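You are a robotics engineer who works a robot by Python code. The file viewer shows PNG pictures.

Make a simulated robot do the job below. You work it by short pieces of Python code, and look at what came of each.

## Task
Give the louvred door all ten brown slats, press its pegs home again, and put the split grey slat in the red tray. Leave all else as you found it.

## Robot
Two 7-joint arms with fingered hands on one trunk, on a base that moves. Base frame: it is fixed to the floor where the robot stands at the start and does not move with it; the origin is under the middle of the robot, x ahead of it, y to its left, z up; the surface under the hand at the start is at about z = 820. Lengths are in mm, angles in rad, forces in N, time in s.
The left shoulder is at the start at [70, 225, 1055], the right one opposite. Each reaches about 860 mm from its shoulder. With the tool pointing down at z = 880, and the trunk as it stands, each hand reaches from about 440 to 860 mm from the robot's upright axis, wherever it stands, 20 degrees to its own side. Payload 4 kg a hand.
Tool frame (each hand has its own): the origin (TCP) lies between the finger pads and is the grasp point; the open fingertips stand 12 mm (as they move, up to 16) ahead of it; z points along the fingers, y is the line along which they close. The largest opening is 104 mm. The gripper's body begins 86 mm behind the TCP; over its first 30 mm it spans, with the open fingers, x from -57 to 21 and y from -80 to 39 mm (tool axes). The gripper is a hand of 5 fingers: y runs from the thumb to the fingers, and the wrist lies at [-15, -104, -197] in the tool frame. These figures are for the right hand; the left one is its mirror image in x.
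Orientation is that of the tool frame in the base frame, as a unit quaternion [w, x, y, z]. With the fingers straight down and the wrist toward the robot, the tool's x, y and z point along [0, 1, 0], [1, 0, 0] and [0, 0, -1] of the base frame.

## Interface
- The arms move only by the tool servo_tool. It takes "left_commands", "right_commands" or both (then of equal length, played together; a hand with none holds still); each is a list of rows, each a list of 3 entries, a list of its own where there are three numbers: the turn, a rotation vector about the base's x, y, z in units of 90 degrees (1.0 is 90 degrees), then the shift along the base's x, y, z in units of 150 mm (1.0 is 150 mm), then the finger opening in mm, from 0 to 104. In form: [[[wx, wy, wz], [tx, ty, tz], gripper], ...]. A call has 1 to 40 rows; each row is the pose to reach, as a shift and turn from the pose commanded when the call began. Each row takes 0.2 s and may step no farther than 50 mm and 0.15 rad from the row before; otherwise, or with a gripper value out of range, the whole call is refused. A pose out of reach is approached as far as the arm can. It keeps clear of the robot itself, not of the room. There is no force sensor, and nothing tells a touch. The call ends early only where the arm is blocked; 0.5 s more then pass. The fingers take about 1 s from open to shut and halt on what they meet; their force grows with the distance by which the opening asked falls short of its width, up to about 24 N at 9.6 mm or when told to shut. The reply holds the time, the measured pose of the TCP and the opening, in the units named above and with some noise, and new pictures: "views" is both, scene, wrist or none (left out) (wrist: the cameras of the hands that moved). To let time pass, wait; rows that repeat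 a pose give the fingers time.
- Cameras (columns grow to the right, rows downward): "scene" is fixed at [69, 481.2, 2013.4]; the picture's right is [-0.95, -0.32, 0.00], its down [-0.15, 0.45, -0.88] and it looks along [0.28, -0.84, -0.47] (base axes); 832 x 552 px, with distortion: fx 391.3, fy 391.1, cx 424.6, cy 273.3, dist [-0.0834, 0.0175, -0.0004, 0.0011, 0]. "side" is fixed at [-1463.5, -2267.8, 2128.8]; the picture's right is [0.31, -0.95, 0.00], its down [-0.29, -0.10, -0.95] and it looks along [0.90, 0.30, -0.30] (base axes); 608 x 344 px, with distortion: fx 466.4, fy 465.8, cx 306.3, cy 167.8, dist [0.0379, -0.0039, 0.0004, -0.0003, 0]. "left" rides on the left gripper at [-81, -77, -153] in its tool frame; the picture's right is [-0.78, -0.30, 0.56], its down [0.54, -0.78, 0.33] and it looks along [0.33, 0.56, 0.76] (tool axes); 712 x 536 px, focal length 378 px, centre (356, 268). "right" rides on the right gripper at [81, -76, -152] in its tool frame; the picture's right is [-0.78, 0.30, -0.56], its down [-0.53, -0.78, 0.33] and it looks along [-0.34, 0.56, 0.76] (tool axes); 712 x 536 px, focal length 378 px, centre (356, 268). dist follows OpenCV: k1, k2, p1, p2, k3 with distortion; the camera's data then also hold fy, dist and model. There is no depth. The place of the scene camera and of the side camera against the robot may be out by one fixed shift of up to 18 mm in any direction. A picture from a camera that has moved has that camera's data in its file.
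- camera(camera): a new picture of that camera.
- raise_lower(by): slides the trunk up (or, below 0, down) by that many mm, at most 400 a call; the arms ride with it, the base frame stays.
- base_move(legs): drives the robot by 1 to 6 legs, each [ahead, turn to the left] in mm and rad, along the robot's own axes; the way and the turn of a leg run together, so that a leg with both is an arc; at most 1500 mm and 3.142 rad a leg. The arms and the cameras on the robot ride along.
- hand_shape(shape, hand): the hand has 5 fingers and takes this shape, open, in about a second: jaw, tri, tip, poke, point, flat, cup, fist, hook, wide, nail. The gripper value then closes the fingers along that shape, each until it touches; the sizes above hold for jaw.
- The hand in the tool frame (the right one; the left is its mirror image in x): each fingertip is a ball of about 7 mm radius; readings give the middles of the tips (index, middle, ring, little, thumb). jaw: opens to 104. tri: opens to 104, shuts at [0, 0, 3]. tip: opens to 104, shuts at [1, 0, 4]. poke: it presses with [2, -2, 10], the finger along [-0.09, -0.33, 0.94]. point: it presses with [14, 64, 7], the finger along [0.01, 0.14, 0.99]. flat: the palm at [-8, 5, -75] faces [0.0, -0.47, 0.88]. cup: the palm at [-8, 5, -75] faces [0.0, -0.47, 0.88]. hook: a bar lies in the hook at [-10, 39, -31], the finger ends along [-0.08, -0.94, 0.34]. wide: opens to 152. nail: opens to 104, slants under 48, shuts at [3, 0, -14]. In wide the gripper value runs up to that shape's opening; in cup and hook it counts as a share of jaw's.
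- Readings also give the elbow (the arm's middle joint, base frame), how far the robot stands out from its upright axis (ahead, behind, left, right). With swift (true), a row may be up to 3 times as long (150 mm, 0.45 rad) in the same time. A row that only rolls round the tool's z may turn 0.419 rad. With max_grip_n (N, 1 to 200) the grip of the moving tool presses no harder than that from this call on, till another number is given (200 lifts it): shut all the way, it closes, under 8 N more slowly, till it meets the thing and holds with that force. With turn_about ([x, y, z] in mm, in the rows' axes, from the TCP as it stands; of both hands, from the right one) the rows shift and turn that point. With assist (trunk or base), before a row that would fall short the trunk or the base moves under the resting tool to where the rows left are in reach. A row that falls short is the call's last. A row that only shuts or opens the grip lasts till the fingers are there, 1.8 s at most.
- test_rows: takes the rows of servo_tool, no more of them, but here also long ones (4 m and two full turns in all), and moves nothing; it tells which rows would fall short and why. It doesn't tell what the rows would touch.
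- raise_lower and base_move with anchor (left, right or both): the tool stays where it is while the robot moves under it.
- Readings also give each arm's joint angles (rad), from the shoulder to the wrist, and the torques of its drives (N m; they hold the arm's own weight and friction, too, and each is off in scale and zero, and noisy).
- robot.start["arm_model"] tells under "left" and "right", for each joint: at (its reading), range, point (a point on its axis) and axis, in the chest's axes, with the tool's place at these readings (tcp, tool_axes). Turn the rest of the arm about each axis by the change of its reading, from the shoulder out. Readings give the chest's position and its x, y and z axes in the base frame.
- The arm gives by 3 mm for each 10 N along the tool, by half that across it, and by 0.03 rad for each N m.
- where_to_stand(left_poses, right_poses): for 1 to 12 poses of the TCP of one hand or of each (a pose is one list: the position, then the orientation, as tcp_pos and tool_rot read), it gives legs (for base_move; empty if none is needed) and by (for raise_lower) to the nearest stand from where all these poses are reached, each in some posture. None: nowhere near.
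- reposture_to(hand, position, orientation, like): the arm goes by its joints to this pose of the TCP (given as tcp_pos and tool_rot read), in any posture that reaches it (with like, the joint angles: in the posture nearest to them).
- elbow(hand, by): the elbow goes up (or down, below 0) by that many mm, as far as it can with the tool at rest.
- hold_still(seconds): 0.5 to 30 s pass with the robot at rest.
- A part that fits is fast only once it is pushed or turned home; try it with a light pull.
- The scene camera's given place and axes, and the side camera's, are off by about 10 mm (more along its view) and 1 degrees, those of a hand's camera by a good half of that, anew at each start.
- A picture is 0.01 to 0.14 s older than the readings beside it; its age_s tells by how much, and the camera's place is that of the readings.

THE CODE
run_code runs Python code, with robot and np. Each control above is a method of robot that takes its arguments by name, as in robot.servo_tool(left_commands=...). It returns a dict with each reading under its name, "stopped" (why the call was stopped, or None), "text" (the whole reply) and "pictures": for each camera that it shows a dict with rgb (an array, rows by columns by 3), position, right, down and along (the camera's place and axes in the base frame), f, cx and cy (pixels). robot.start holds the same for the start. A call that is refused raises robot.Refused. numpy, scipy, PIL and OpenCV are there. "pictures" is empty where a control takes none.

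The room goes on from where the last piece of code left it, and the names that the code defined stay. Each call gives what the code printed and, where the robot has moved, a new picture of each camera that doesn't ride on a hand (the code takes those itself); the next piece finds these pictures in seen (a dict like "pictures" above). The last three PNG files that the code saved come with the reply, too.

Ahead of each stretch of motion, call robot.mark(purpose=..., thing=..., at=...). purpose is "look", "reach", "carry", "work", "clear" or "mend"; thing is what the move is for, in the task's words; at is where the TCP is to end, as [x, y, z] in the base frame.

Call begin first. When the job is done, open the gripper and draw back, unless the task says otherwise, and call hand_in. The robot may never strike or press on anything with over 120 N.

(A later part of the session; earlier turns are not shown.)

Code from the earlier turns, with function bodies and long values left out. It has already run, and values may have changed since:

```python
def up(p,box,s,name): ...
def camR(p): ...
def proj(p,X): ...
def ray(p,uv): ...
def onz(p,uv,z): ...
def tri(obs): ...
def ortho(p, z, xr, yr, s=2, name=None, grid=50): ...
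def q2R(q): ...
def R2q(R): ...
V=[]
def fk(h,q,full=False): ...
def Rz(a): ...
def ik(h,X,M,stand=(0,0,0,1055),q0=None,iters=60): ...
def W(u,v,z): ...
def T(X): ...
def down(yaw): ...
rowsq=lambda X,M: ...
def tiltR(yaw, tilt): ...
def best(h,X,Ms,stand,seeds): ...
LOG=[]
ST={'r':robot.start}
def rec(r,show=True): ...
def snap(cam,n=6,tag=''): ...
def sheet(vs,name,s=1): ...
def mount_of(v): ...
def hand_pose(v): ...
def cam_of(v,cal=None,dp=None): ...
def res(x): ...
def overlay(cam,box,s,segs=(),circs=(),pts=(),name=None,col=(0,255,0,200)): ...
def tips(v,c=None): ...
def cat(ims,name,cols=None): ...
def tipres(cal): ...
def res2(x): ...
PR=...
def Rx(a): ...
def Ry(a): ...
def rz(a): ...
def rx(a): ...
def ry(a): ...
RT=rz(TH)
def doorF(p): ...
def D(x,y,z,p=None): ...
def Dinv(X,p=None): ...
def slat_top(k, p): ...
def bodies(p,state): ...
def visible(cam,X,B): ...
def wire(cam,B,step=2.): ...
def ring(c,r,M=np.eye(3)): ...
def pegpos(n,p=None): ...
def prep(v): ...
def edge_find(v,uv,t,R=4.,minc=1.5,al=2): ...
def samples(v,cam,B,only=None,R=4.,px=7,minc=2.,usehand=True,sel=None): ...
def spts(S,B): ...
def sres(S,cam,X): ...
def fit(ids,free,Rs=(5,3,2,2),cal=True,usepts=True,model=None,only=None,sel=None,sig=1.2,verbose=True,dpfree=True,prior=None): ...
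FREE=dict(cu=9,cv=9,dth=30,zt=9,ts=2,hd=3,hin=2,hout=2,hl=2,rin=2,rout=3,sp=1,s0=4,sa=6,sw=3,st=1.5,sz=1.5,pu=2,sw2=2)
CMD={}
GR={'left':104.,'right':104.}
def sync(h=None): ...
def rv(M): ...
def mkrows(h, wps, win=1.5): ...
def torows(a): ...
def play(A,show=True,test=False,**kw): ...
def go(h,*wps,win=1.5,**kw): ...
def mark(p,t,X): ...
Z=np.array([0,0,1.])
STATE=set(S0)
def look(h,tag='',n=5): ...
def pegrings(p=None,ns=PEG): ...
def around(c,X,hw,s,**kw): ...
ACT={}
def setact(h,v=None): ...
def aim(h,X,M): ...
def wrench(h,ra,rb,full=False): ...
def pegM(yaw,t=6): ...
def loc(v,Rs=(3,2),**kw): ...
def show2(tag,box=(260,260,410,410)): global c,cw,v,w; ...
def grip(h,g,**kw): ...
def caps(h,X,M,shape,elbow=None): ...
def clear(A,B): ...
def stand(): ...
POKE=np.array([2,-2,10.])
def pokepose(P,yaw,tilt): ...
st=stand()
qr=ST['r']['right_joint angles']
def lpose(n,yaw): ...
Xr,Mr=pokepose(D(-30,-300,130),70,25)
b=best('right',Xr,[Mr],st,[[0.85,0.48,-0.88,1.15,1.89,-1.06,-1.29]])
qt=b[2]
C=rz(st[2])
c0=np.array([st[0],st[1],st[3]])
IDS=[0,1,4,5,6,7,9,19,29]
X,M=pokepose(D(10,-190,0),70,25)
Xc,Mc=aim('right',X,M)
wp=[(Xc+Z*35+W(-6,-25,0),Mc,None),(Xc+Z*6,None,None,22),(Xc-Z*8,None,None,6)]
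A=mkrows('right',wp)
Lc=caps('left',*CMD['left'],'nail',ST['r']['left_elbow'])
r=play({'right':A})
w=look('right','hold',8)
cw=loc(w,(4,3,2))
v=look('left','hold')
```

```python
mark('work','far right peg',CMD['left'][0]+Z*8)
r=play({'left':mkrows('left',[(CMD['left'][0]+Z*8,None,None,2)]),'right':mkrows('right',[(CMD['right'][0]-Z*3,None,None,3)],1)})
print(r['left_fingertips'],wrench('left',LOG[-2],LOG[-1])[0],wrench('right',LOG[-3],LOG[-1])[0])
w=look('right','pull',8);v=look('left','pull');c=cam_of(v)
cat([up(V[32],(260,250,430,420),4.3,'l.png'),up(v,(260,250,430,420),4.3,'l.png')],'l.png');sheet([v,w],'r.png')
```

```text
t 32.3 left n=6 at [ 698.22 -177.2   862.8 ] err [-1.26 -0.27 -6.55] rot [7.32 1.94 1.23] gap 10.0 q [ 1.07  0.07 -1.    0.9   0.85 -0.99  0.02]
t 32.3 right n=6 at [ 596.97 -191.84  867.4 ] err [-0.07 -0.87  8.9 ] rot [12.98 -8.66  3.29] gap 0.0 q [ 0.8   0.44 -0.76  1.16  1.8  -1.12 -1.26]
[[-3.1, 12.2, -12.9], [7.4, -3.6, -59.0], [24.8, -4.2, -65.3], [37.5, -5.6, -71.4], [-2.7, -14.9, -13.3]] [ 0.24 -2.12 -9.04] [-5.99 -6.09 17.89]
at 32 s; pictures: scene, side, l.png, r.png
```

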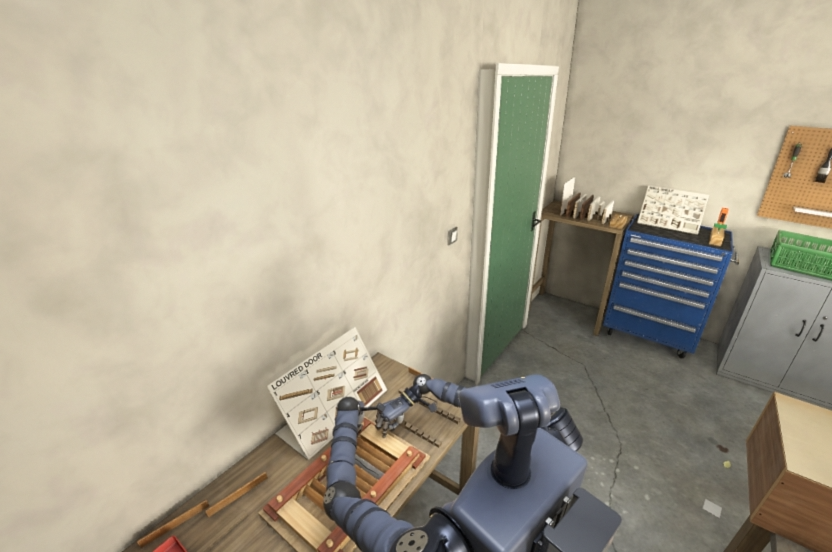

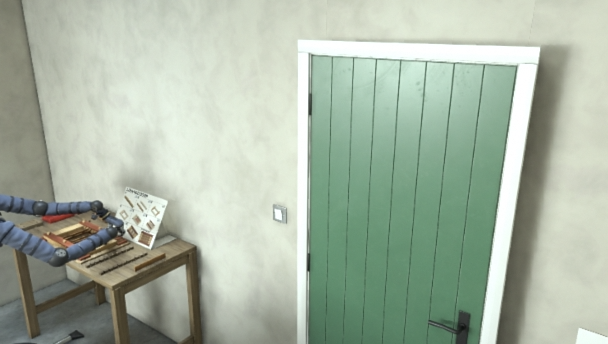

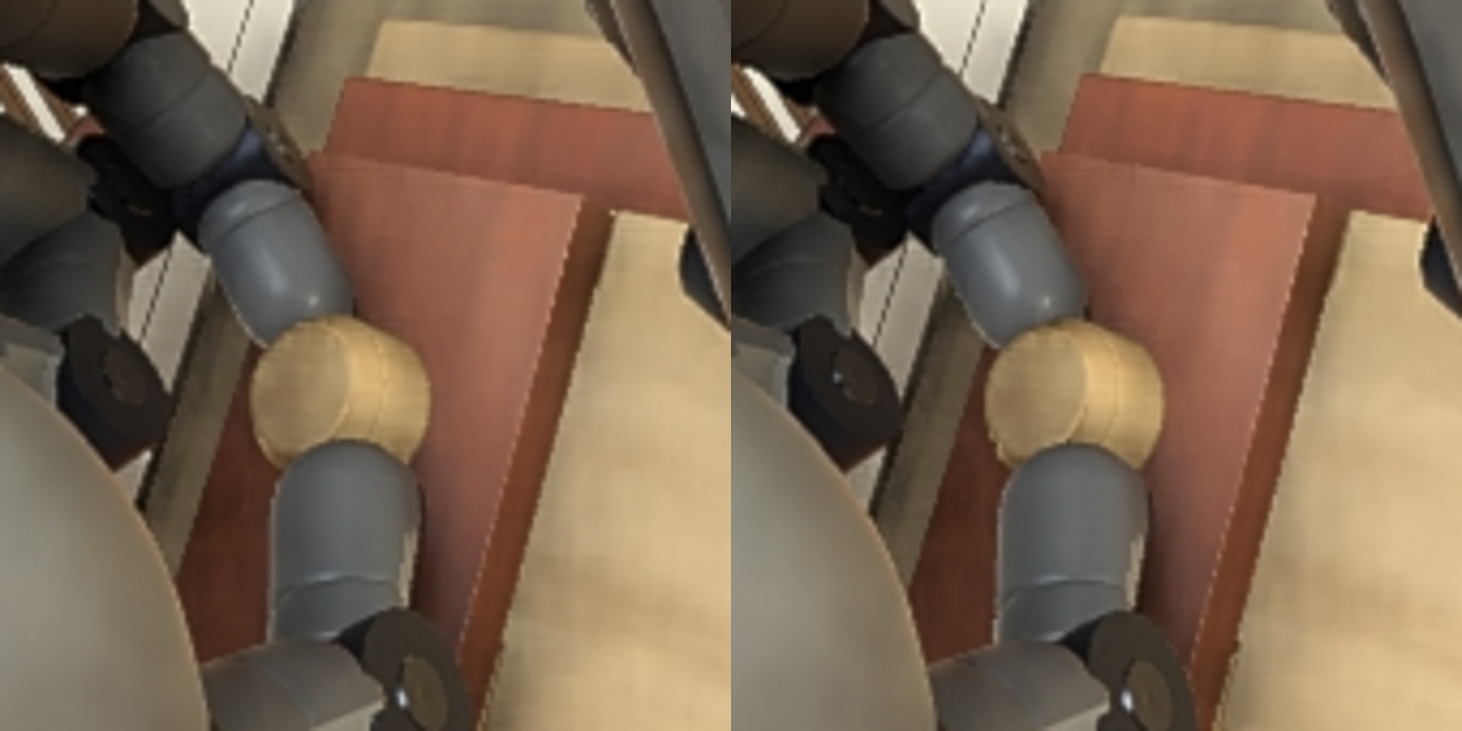

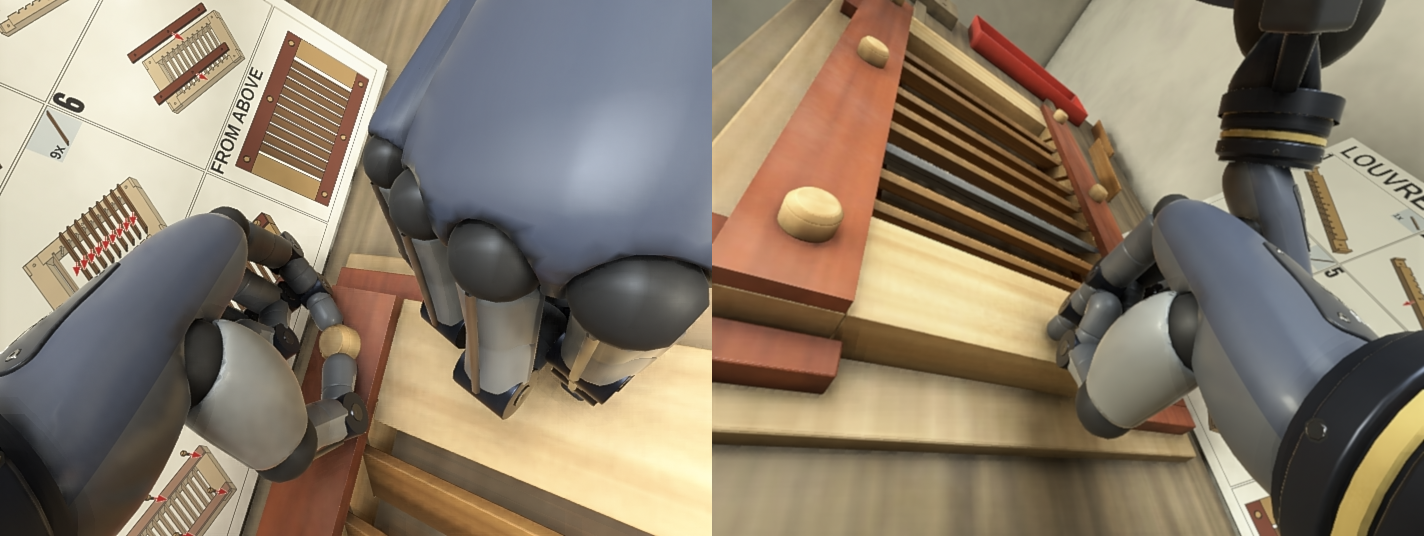

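```python
r=play({'left':mkrows('left',[(CMD['left'][0]+Z*5,None,None,1.5)]),'right':mkrows('right',[(CMD['right'][0]-Z*5,None,None,3)],1)})
print(r['left_fingertips'],wrench('left',LOG[-3],LOG[-1])[0],wrench('right',LOG[-4],LOG[-1])[0])
w=look('right','pull',8);v=look('left','pull');c=cam_of(v)
cat([up(V[32],(260,250,430,420),4.3,'l.png'),up(v,(260,250,430,420),4.3,'l.png')],'l.png');sheet([v,w],'r.png')
```

```text
t 33.8 left n=5 at [ 697.63 -175.61  871.2 ] err [-1.86  1.33 -3.15] rot [8.27 0.18 3.19] gap 8.8 q [ 1.08  0.07 -1.    0.92  0.85 -1.01  0.03]
t 33.8 right n=5 at [ 596.32 -191.42  867.2 ] err [-0.73 -0.45 13.7 ] rot [ 14.89 -10.23   1.16] gap 0.0 q [ 0.8   0.44 -0.75  1.15  1.8  -1.12 -1.28]
[[-3.5, 10.7, -12.7], [7.4, -3.6, -59.0], [24.8, -4.2, -65.3], [37.5, -5.6, -71.4], [-0.4, -15.3, -14.0]] [ 2.   -1.48 -7.15] [-7.67 -7.54 24.07]
at 34 s; pictures: scene, side, l.png, r.png
```

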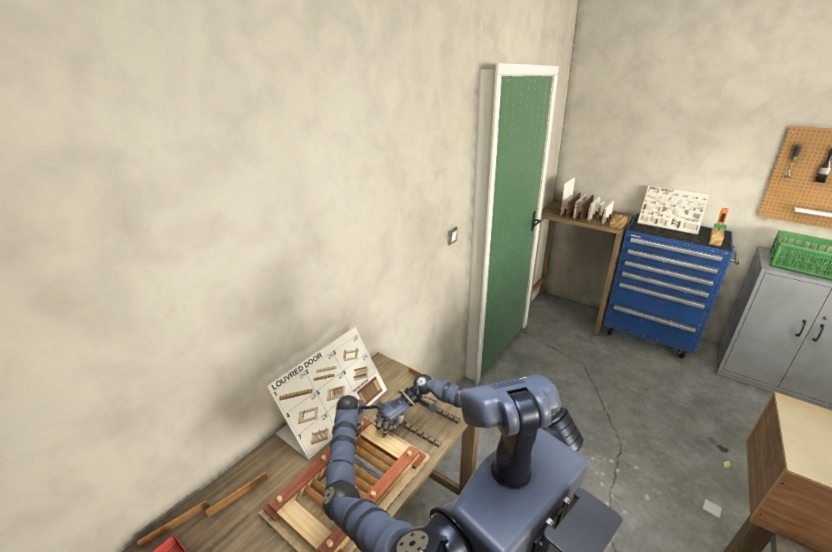

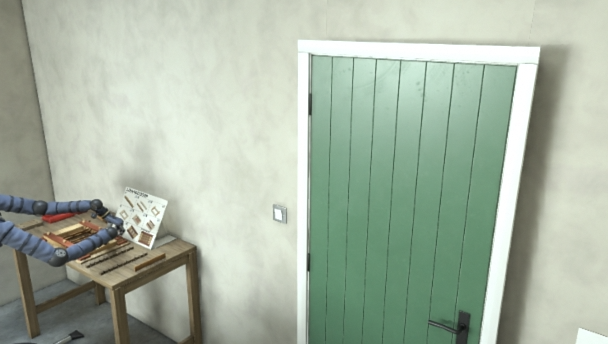

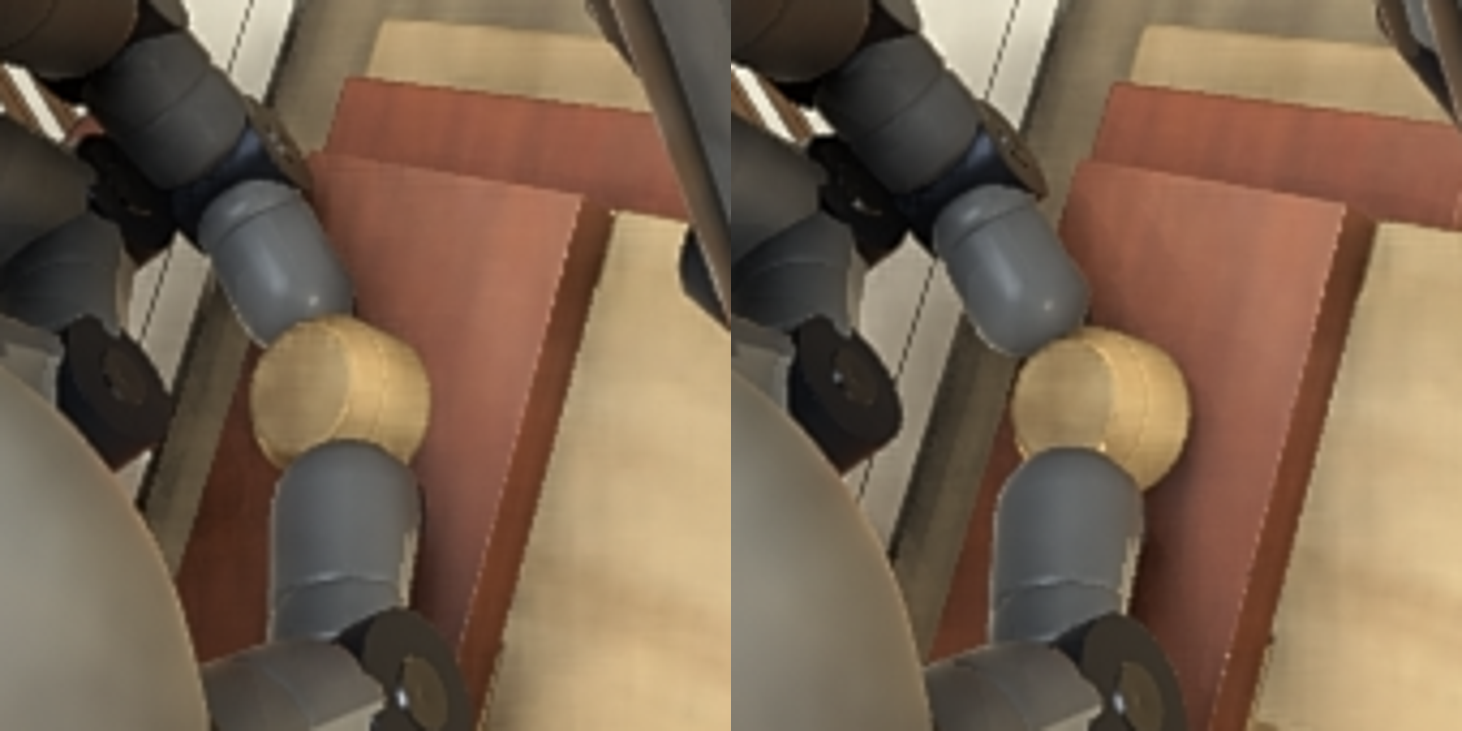

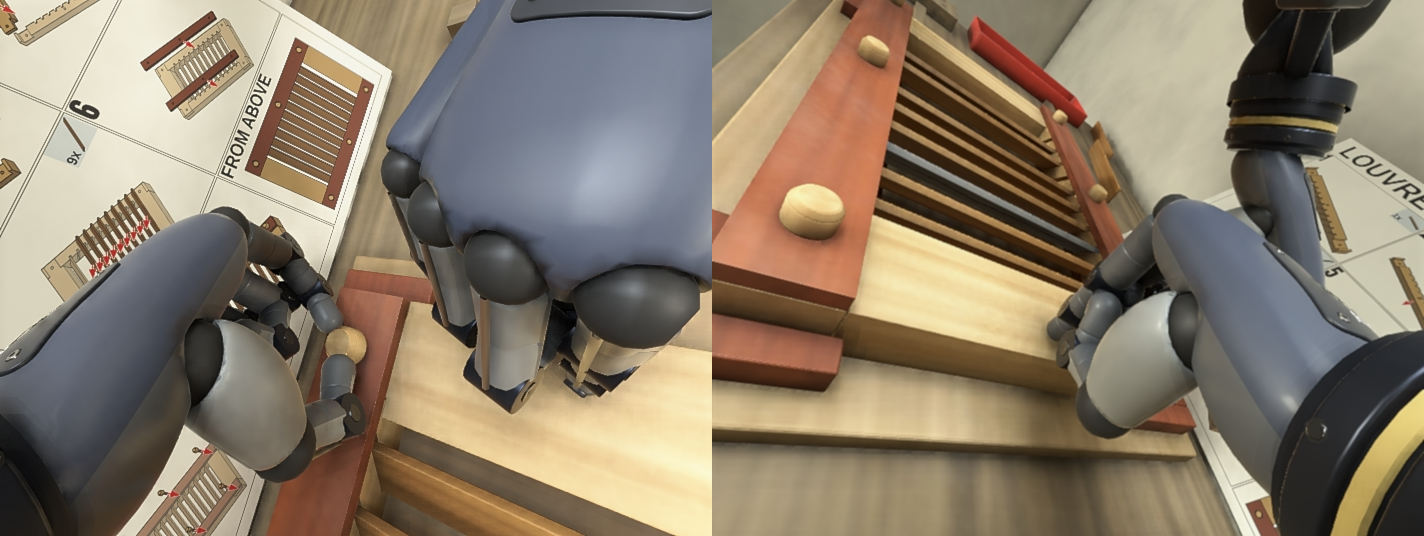

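```python
def Jm(h,r):
    q=np.array(r[h+'_joint angles']);x,m,pts,axs=fk(h,q,True);C=np.array(r['chest axes']).T
    return np.cross(axs,(x-pts)/1000)@C.T@RT,C@x+np.array(r['chest position'])
print('right J',Jm('right',LOG[-1])[0].T);print('left J',Jm('left',LOG[-1])[0].T)
for l in LOG[-4:]: print('R',l['time'],np.array(l['right_joint torques']),l['right_joint angles'],T(Jm('right',l)[1]),T(l['right_tcp_pos']),l['chest position'])
for l in LOG[2:]:
    print('L',l['time'],np.array(l['left_joint torques']),'fk-tcp',T(Jm('left',l)[1]-l['left_tcp_pos']),'err',T(np.array(l['left_tcp_pos'])-l['cmd_left'][0]) if 'cmd_left' in l else '',l['chest position'][2])
cw=cam_of(V[31]);cat([around(cw,pegpos('nr')+6*Z,45,8,segs=pegrings(None,['nr'])),around(cw,pegpos('nr')+6*Z,45,8)],'l.png')
```

```text
right J [[ 0.33 -0.02  0.21 -0.06 -0.03  0.22 -0.03]
 [-0.08 -0.62 -0.17  0.26  0.13 -0.02  0.02]
 [ 0.53 -0.11  0.33  0.27  0.16  0.05  0.01]]
left J [[ 0.32  0.37  0.14 -0.16 -0.16  0.12 -0.02]
 [-0.07  0.64 -0.03 -0.29 -0.13 -0.16 -0.03]
 [ 0.62 -0.12  0.26  0.27  0.01  0.1   0.01]]
R 28.6 [15.41  3.96  6.54  3.33  1.04  0.46  0.19] [0.899, 0.712, -0.635, 1.347, 1.937, -1.339, -1.11] [ 557.2  -301.47  996.82] [ 556.73 -300.66  997.  ] [28.9, -9.4, 1204.1]
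R 30.9 [10.32  2.69  2.42  1.62 -0.82  0.58 -0.15] [0.801, 0.44, -0.759, 1.162, 1.794, -1.119, -1.264] [ 596.98 -192.85  868.05] [ 596.85 -191.78  867.3 ] [27.9, -8.5, 1203.8]
R 32.3 [ 8.71  1.99  0.72  0.5  -1.45  0.65 -0.25] [0.799, 0.44, -0.757, 1.162, 1.796, -1.121, -1.265] [ 596.   -192.93  867.9 ] [ 596.97 -191.84  867.4 ] [27.6, -8.8, 1204.1]
R 33.8 [ 5.88  1.54 -1.11 -0.98 -2.32  0.66 -0.4 ] [0.798, 0.436, -0.754, 1.154, 1.801, -1.122, -1.278] [ 596.26 -191.88  868.23] [ 596.32 -191.42  867.2 ] [26.8, -7.9, 1204.5]
L 6.9 [15.41 -1.31  4.92  4.15 -0.29  0.46 -0.01] fk-tcp [-0.13 -0.43 -0.63] err [-1.91 -3.16  1.32] 1202.5
L 8.1 [13.65 -2.79  3.98  2.41 -0.02  0.24 -0.07] fk-tcp [-0.28  0.04  1.28] err [-0.15 -1.65  3.56] 1203.9
L 9.2 [13.43 -2.49  3.14  1.78 -0.14  0.09 -0.06] fk-tcp [-0.33 -0.05  2.29] err [-0.87 -1.89  3.09] 1203.8
L 10.8 [14.46 -1.55  4.29  3.69 -0.22  0.14 -0.02] fk-tcp [-0.65  0.26  0.79] err [-0.24 -1.68  1.06] 1202.9
L 12.3 [13.67 -1.85  4.03  2.63  0.01 -0.03 -0.06] fk-tcp [-1.94  0.33  2.04] err [ 0.32 -1.82  1.96] 1204.4
L 13.2 [15.31 -2.03  5.2   3.83 -0.14  0.37 -0.06] fk-tcp [ 0.81 -1.83  0.46] err [-1.56  2.63  0.16] 1205.4
L 14.1 [15.7  -2.65  4.96  3.48 -0.16  0.44 -0.05] fk-tcp [ 0.59 -3.18  1.69] err  1205.4
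L 17.1 [15.61 -2.25  4.94  3.85 -0.21  0.39 -0.01] fk-tcp [-0.47  0.38  0.14] err [ 0.23 -1.85  1.06] 1205.4
L 18.6 [14.56 -2.5   3.74  3.33 -0.11  0.15 -0.06] fk-tcp [ 1.08 -0.84  0.2 ] err [-1.68 -1.65  2.45] 1205.4
L 20.5 [13.69 -1.09  3.81  2.77 -0.18  0.14 -0.05] fk-tcp [ 0.63 -0.33  1.42] err [-1.89 -2.66  2.15] 1204.8
L 21.6 [16.81 -1.62  5.15  4.08 -0.23  0.48 -0.03] fk-tcp [-2.42  0.93 -0.46] err [ 0.01 -1.03 -1.55] 1204.9
L 22.5 [16.96 -2.89  5.35  5.66 -0.04  0.53  0.04] fk-tcp [-2.27  1.02  0.01] err [ 0.24 -0.75 -1.95] 1205.0
L 23.6 [15.41 -3.72  4.46  3.94  0.13  0.19 -0.02] fk-tcp [-1.39  1.64  0.49] err [-0.88 -2.56  1.75] 1205.1
L 25.2 [14.34 -3.21  4.1   4.03  0.19  0.04 -0.02] fk-tcp [-1.24  1.6   0.4 ] err  1205.0
L 28.6 [15.24 -1.88  4.43  3.36 -0.19  0.25 -0.04] fk-tcp [ 1.95 -0.94  1.46] err  1204.1
L 30.9 [15.3  -3.13  4.39  4.4   0.23 -0.08 -0.02] fk-tcp [ 2.32 -0.44  1.04] err  1203.8
L 32.3 [19.98 -2.46  6.4   6.96 -0.04  0.51  0.  ] fk-tcp [ 0.01 -0.93  1.79] err [-1.26 -0.27 -6.55] 1204.1
L 33.8 [18.19 -2.75  5.65  7.01  0.34  0.23  0.03] fk-tcp [ 0.44 -0.26  0.98] err [-1.86  1.33 -3.15] 1204.5
at 34 s; pictures: l.png
```

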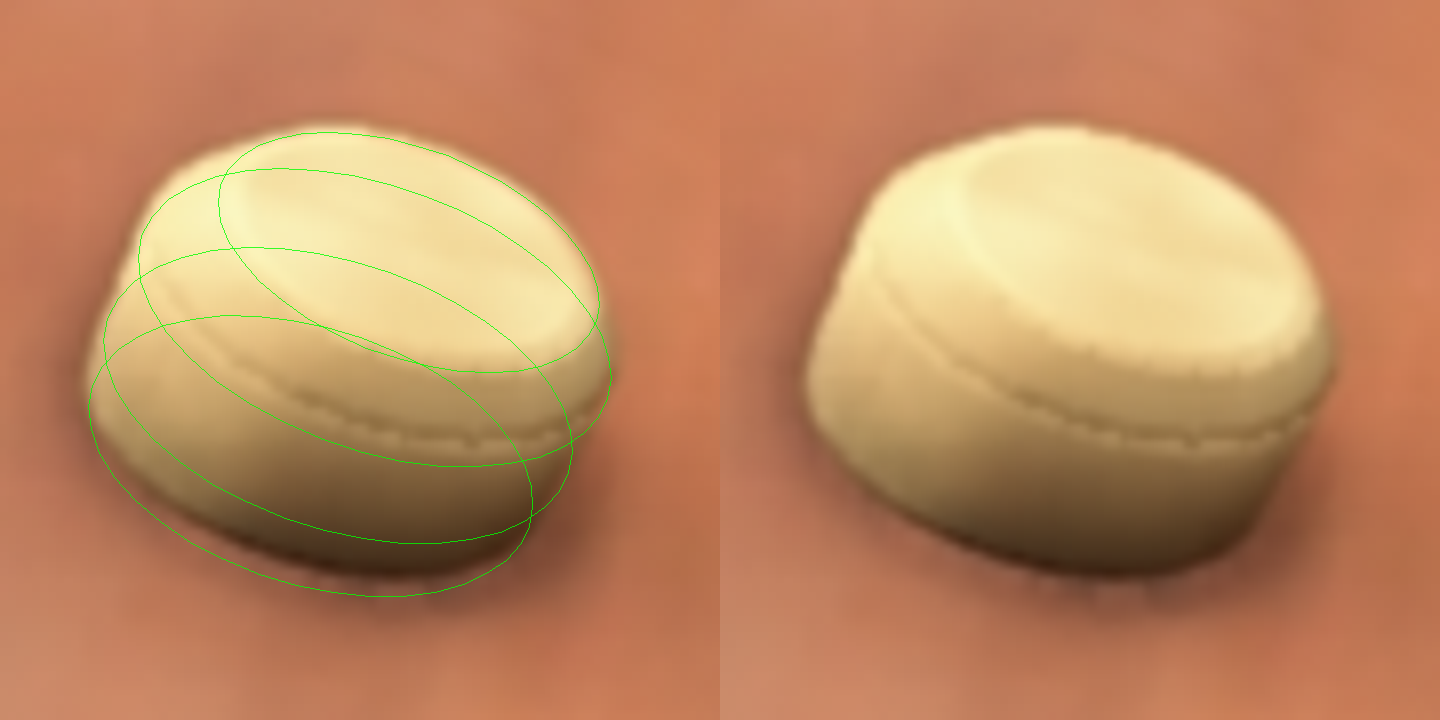

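```python
print(Dinv(pegpos('fr')))
FREEB={'left':W(-0.3,-1.4,0.6)}
ACT['left']=(FREEB['left'],ACT['left'][1])
mark('mend','far right peg',pegpos('fr'))
r=go('left',(CMD['left'][0]-Z*3,None,24,6),win=1)
def nailM(yaw,t=5): return down(yaw)@rx(-np.radians(t))
M=nailM(-50);MID=np.array([-2.8,-0.5,-14.6])
Xg=pegpos('fr')+Z*9.2-M@MID;Xc,Mc=aim('left',Xg,M)
r=go('left',(Xc,Mc,None,6),(Xc-Z*6,None,None,4),win=1)
print(r['left_fingertips'],r['left_joint torques'])
def lv(tag,n='fr',box=(260,250,430,420)):
    global v,c
    v=look('left',tag);c=loc(v);print(T(c['X']),'peg in tool',c['M'].T@(pegpos(n)-c['X']),'tips over peg base',[Dinv(t[0])-Dinv(pegpos(n)) for t in (tips(v)[0],tips(v)[4])])
    cat([overlay(c,box,4.3,pegrings(PR,[n]),tips(v)),overlay(c,box,4.3)],'l.png')
PROF=[(0.8,9.),(10,9.),(13.2,6.8)]
lv('regrip')
```

```text
[ 110.3  -181.5     7.31]
t 36.2 left n=3 at [ 699.35 -178.85  872.  ] err [-0.13 -1.91  0.65] rot [ 2.19 -5.39  1.24] gap 24.4 q [ 1.08  0.07 -0.99  0.9   0.85 -0.99  0.02]
t 37.6 left n=5 at [ 698.49 -180.15  860.7 ] err [-0.88 -1.74  6.  ] rot [ 0.32 -7.21 -0.15] gap 25.2 q [ 1.02  0.1  -0.99  0.97  0.81 -0.9   0.04]
[[-1.2, 19.9, -14.7], [7.9, -3.8, -46.5], [24.7, -5.9, -56.4], [37.2, -8.4, -61.8], [-1.7, -18.8, -16.3]] [11.47, -1.66, 2.87, 0.92, -0.22, 0.01, -0.07]

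37 left regrip (287, 0.21) [ 0.44 -1.    0.75  0.    0.21  0.48]
[ 699.39 -180.86  861.75] peg in tool [-2.35 -2.33 -5.1 ] tips over peg base [array([ 14.63, -15.47,  11.59]), array([-10.81,  13.68,   9.66])]
at 38 s; pictures: scene, side, l.png
```

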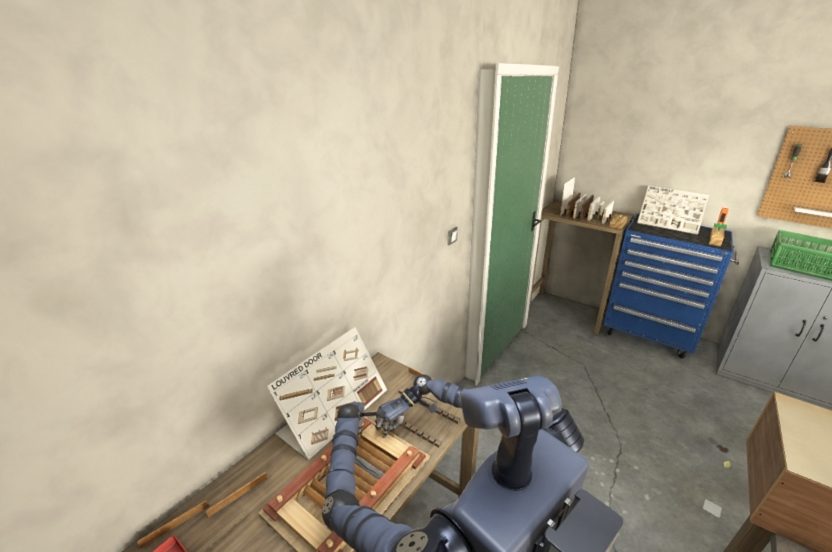

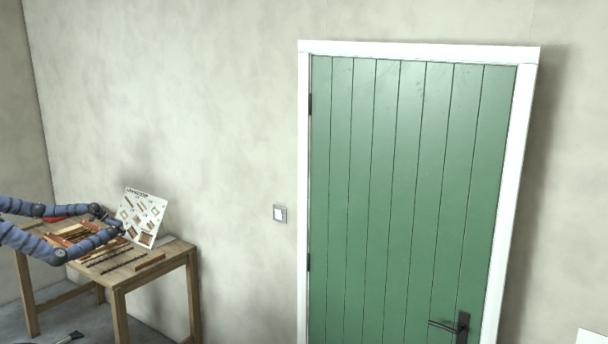

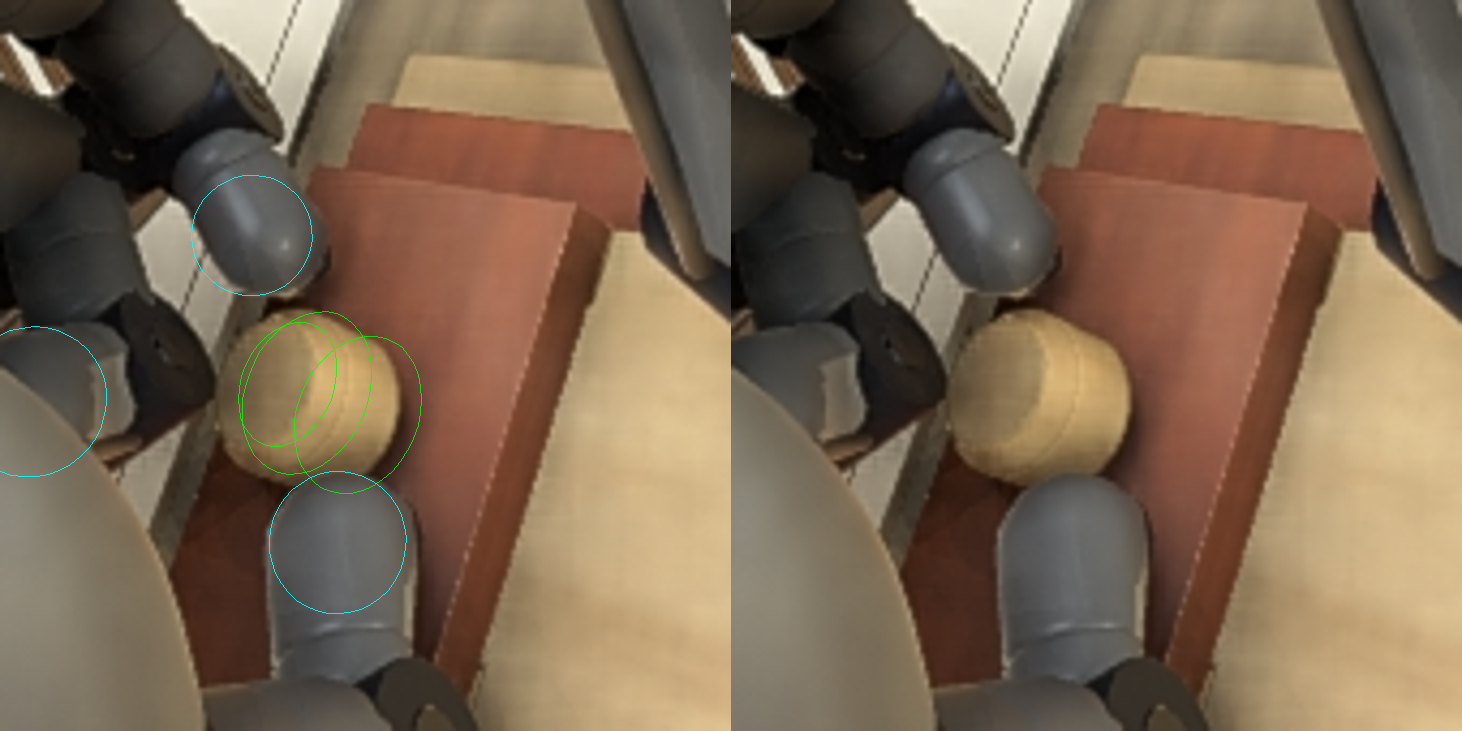

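```python
ims=[]
for i in(32,36,37):
    cc=loc(V[i],(4,3,2));print(V[i]['tag'])
    ims.append(overlay(cc,(280,260,420,400),3.7,pegrings(PR,['fr'])+wire(cc,bodies(PR,STATE))))
for i in(32,36,37):
    cc=cam_of(V[i]);ims.append(overlay(cc,(280,260,420,400),3.7,[a+Z*3.3 for a in pegrings(PR,['fr'])]))
cat(ims,'l.png',3)
```

```text
32 left hold (293, 0.22) [-1.49  0.53 -0.43 -0.22  0.17 -0.35]
hold

36 left pull (365, 0.19) [-0.33 -1.51  0.12 -0.56  0.48 -0.02]
pull

37 left regrip (288, 0.19) [ 0.45 -1.01  0.73 -0.    0.22  0.48]
regrip
at 38 s; pictures: l.png
```

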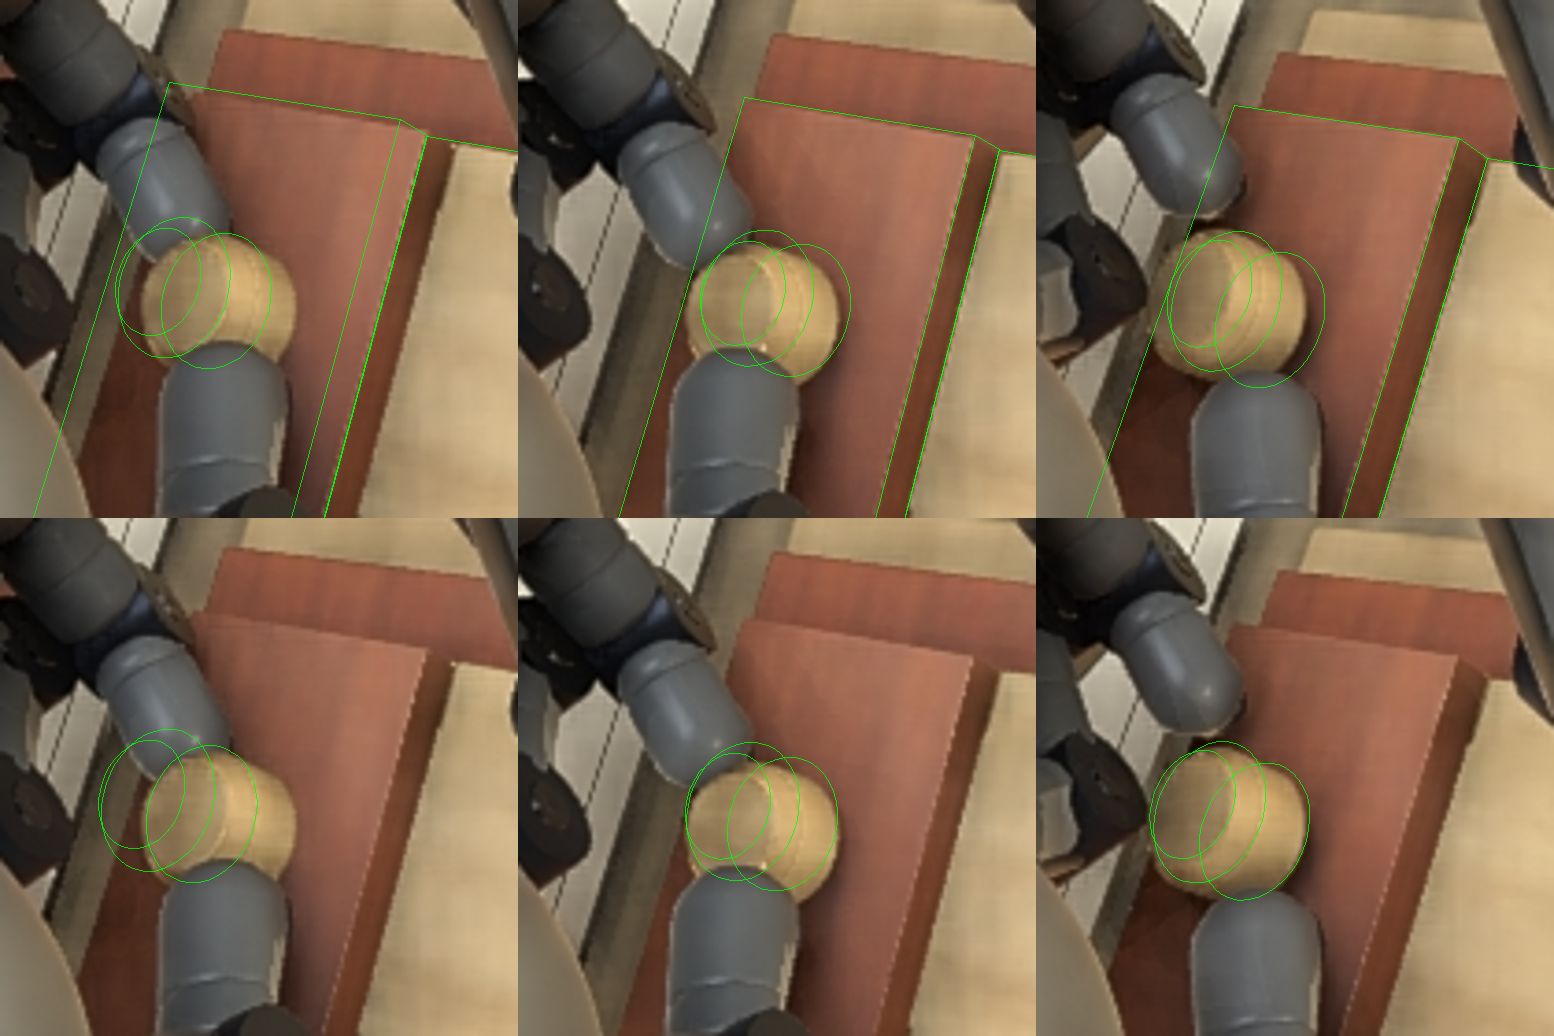

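```python
mark('work','far right peg',CMD['left'][0]+Z*20)
A=np.vstack([[0,0,0,0,0,0,0]]);GR['left']=0.
A=np.vstack([A,mkrows('left',[(CMD['left'][0]+Z*18+W(-0.5,1.2,0),None,0,4)])])
r=play({'left':A})
print(r['left_fingertips'],r['left_joint torques'])
lv('pull again')
```

```text
t 40.1 left n=8 at [ 698.38 -179.45  874.6 ] err [-0.49 -2.25  1.9 ] rot [ 0.32 -7.21 -0.15] gap 9.0 q [ 1.03  0.11 -0.98  1.01  0.81 -0.93  0.06]
[[-2.9, 12.1, -11.0], [7.8, -3.0, -58.6], [24.9, -6.1, -65.6], [37.7, -6.0, -69.6], [-2.4, -14.2, -15.9]] [17.2, -2.97, 5.63, 5.24, -0.04, 0.7, 0.0]

38 left pull again (317, 0.22) [-0.03 -0.74  0.61  0.02  0.26  0.31]
[ 699.12 -180.12  874.25] peg in tool [-2.66 -2.72  7.42] tips over peg base [array([  8.25, -10.15,  19.7 ]), array([-8.63, 10.46, 22.18])]
at 40 s; pictures: scene, side, l.png
```

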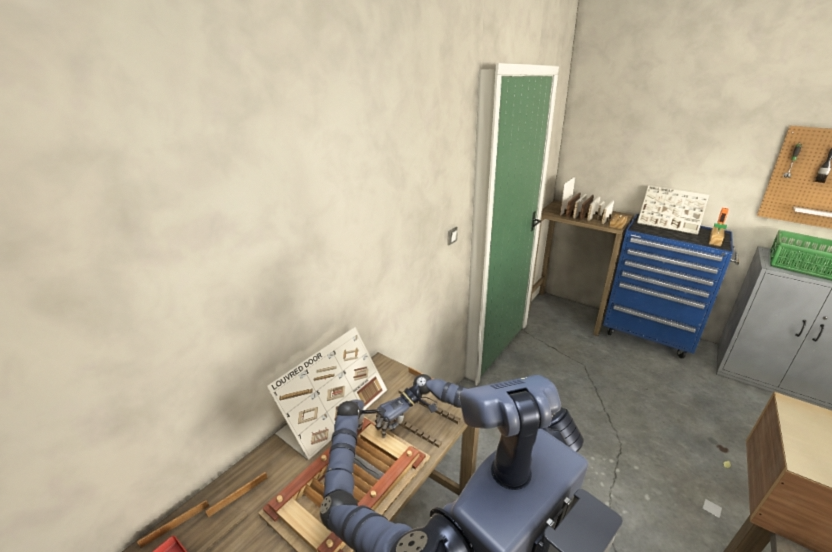

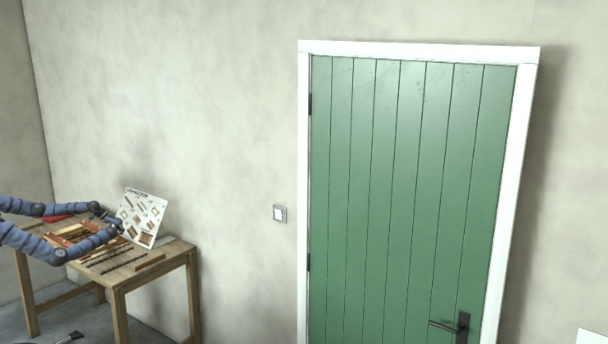

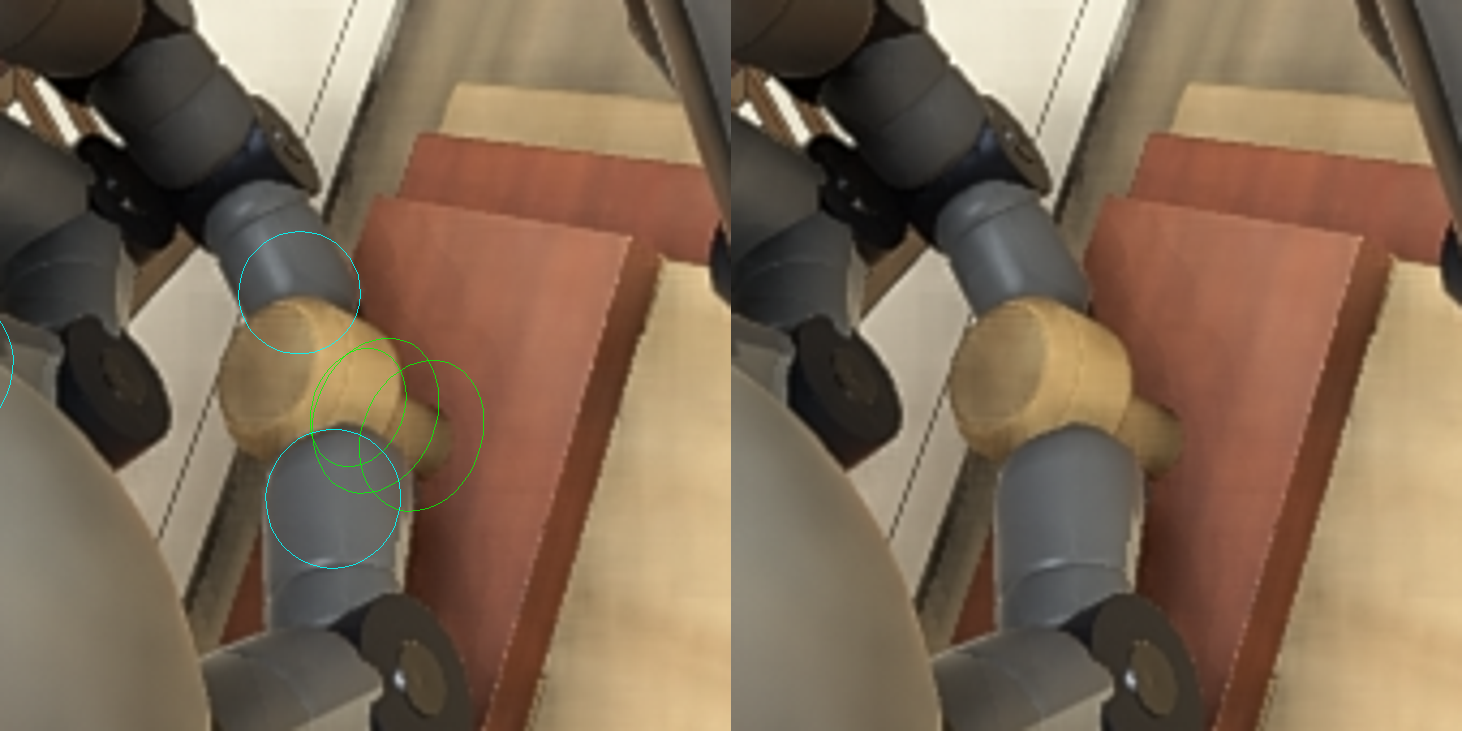

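```python
r=go('left',(CMD['left'][0]+Z*22,None,0,8),(CMD['left'][0]+Z*42,None,0,14))
print(r['left_fingertips'],r['left_joint torques'])
lv('out',box=(280,270,450,440));w=look('right','out',10);sheet([v,w],'r.png')
```

```text
t 42.6 left n=6 at [ 699.12 -177.76  915.9 ] err [ 0.25 -0.56  1.2 ] rot [ 0.13 -2.66  1.66] gap 8.9 q [ 1.08  0.13 -0.96  1.08  0.81 -1.02  0.09]
[[-3.8, 11.3, -13.3], [7.8, -3.0, -58.6], [25.7, -3.8, -66.5], [37.7, -6.0, -69.6], [-2.5, -13.8, -15.8]] [15.32, -2.27, 5.11, 3.92, -0.24, 0.43, -0.03]

39 left out (349, 0.16) [ 0.1  -0.79  0.71 -0.12  0.09 -0.33]
[ 698.19 -179.26  916.38] peg in tool [-2.46 -5.15 49.51] tips over peg base [array([ 6.04, -9.14, 64.02]), array([-9.31, 10.92, 64.3 ])]
at 43 s; pictures: scene, side, l.png, r.png
```

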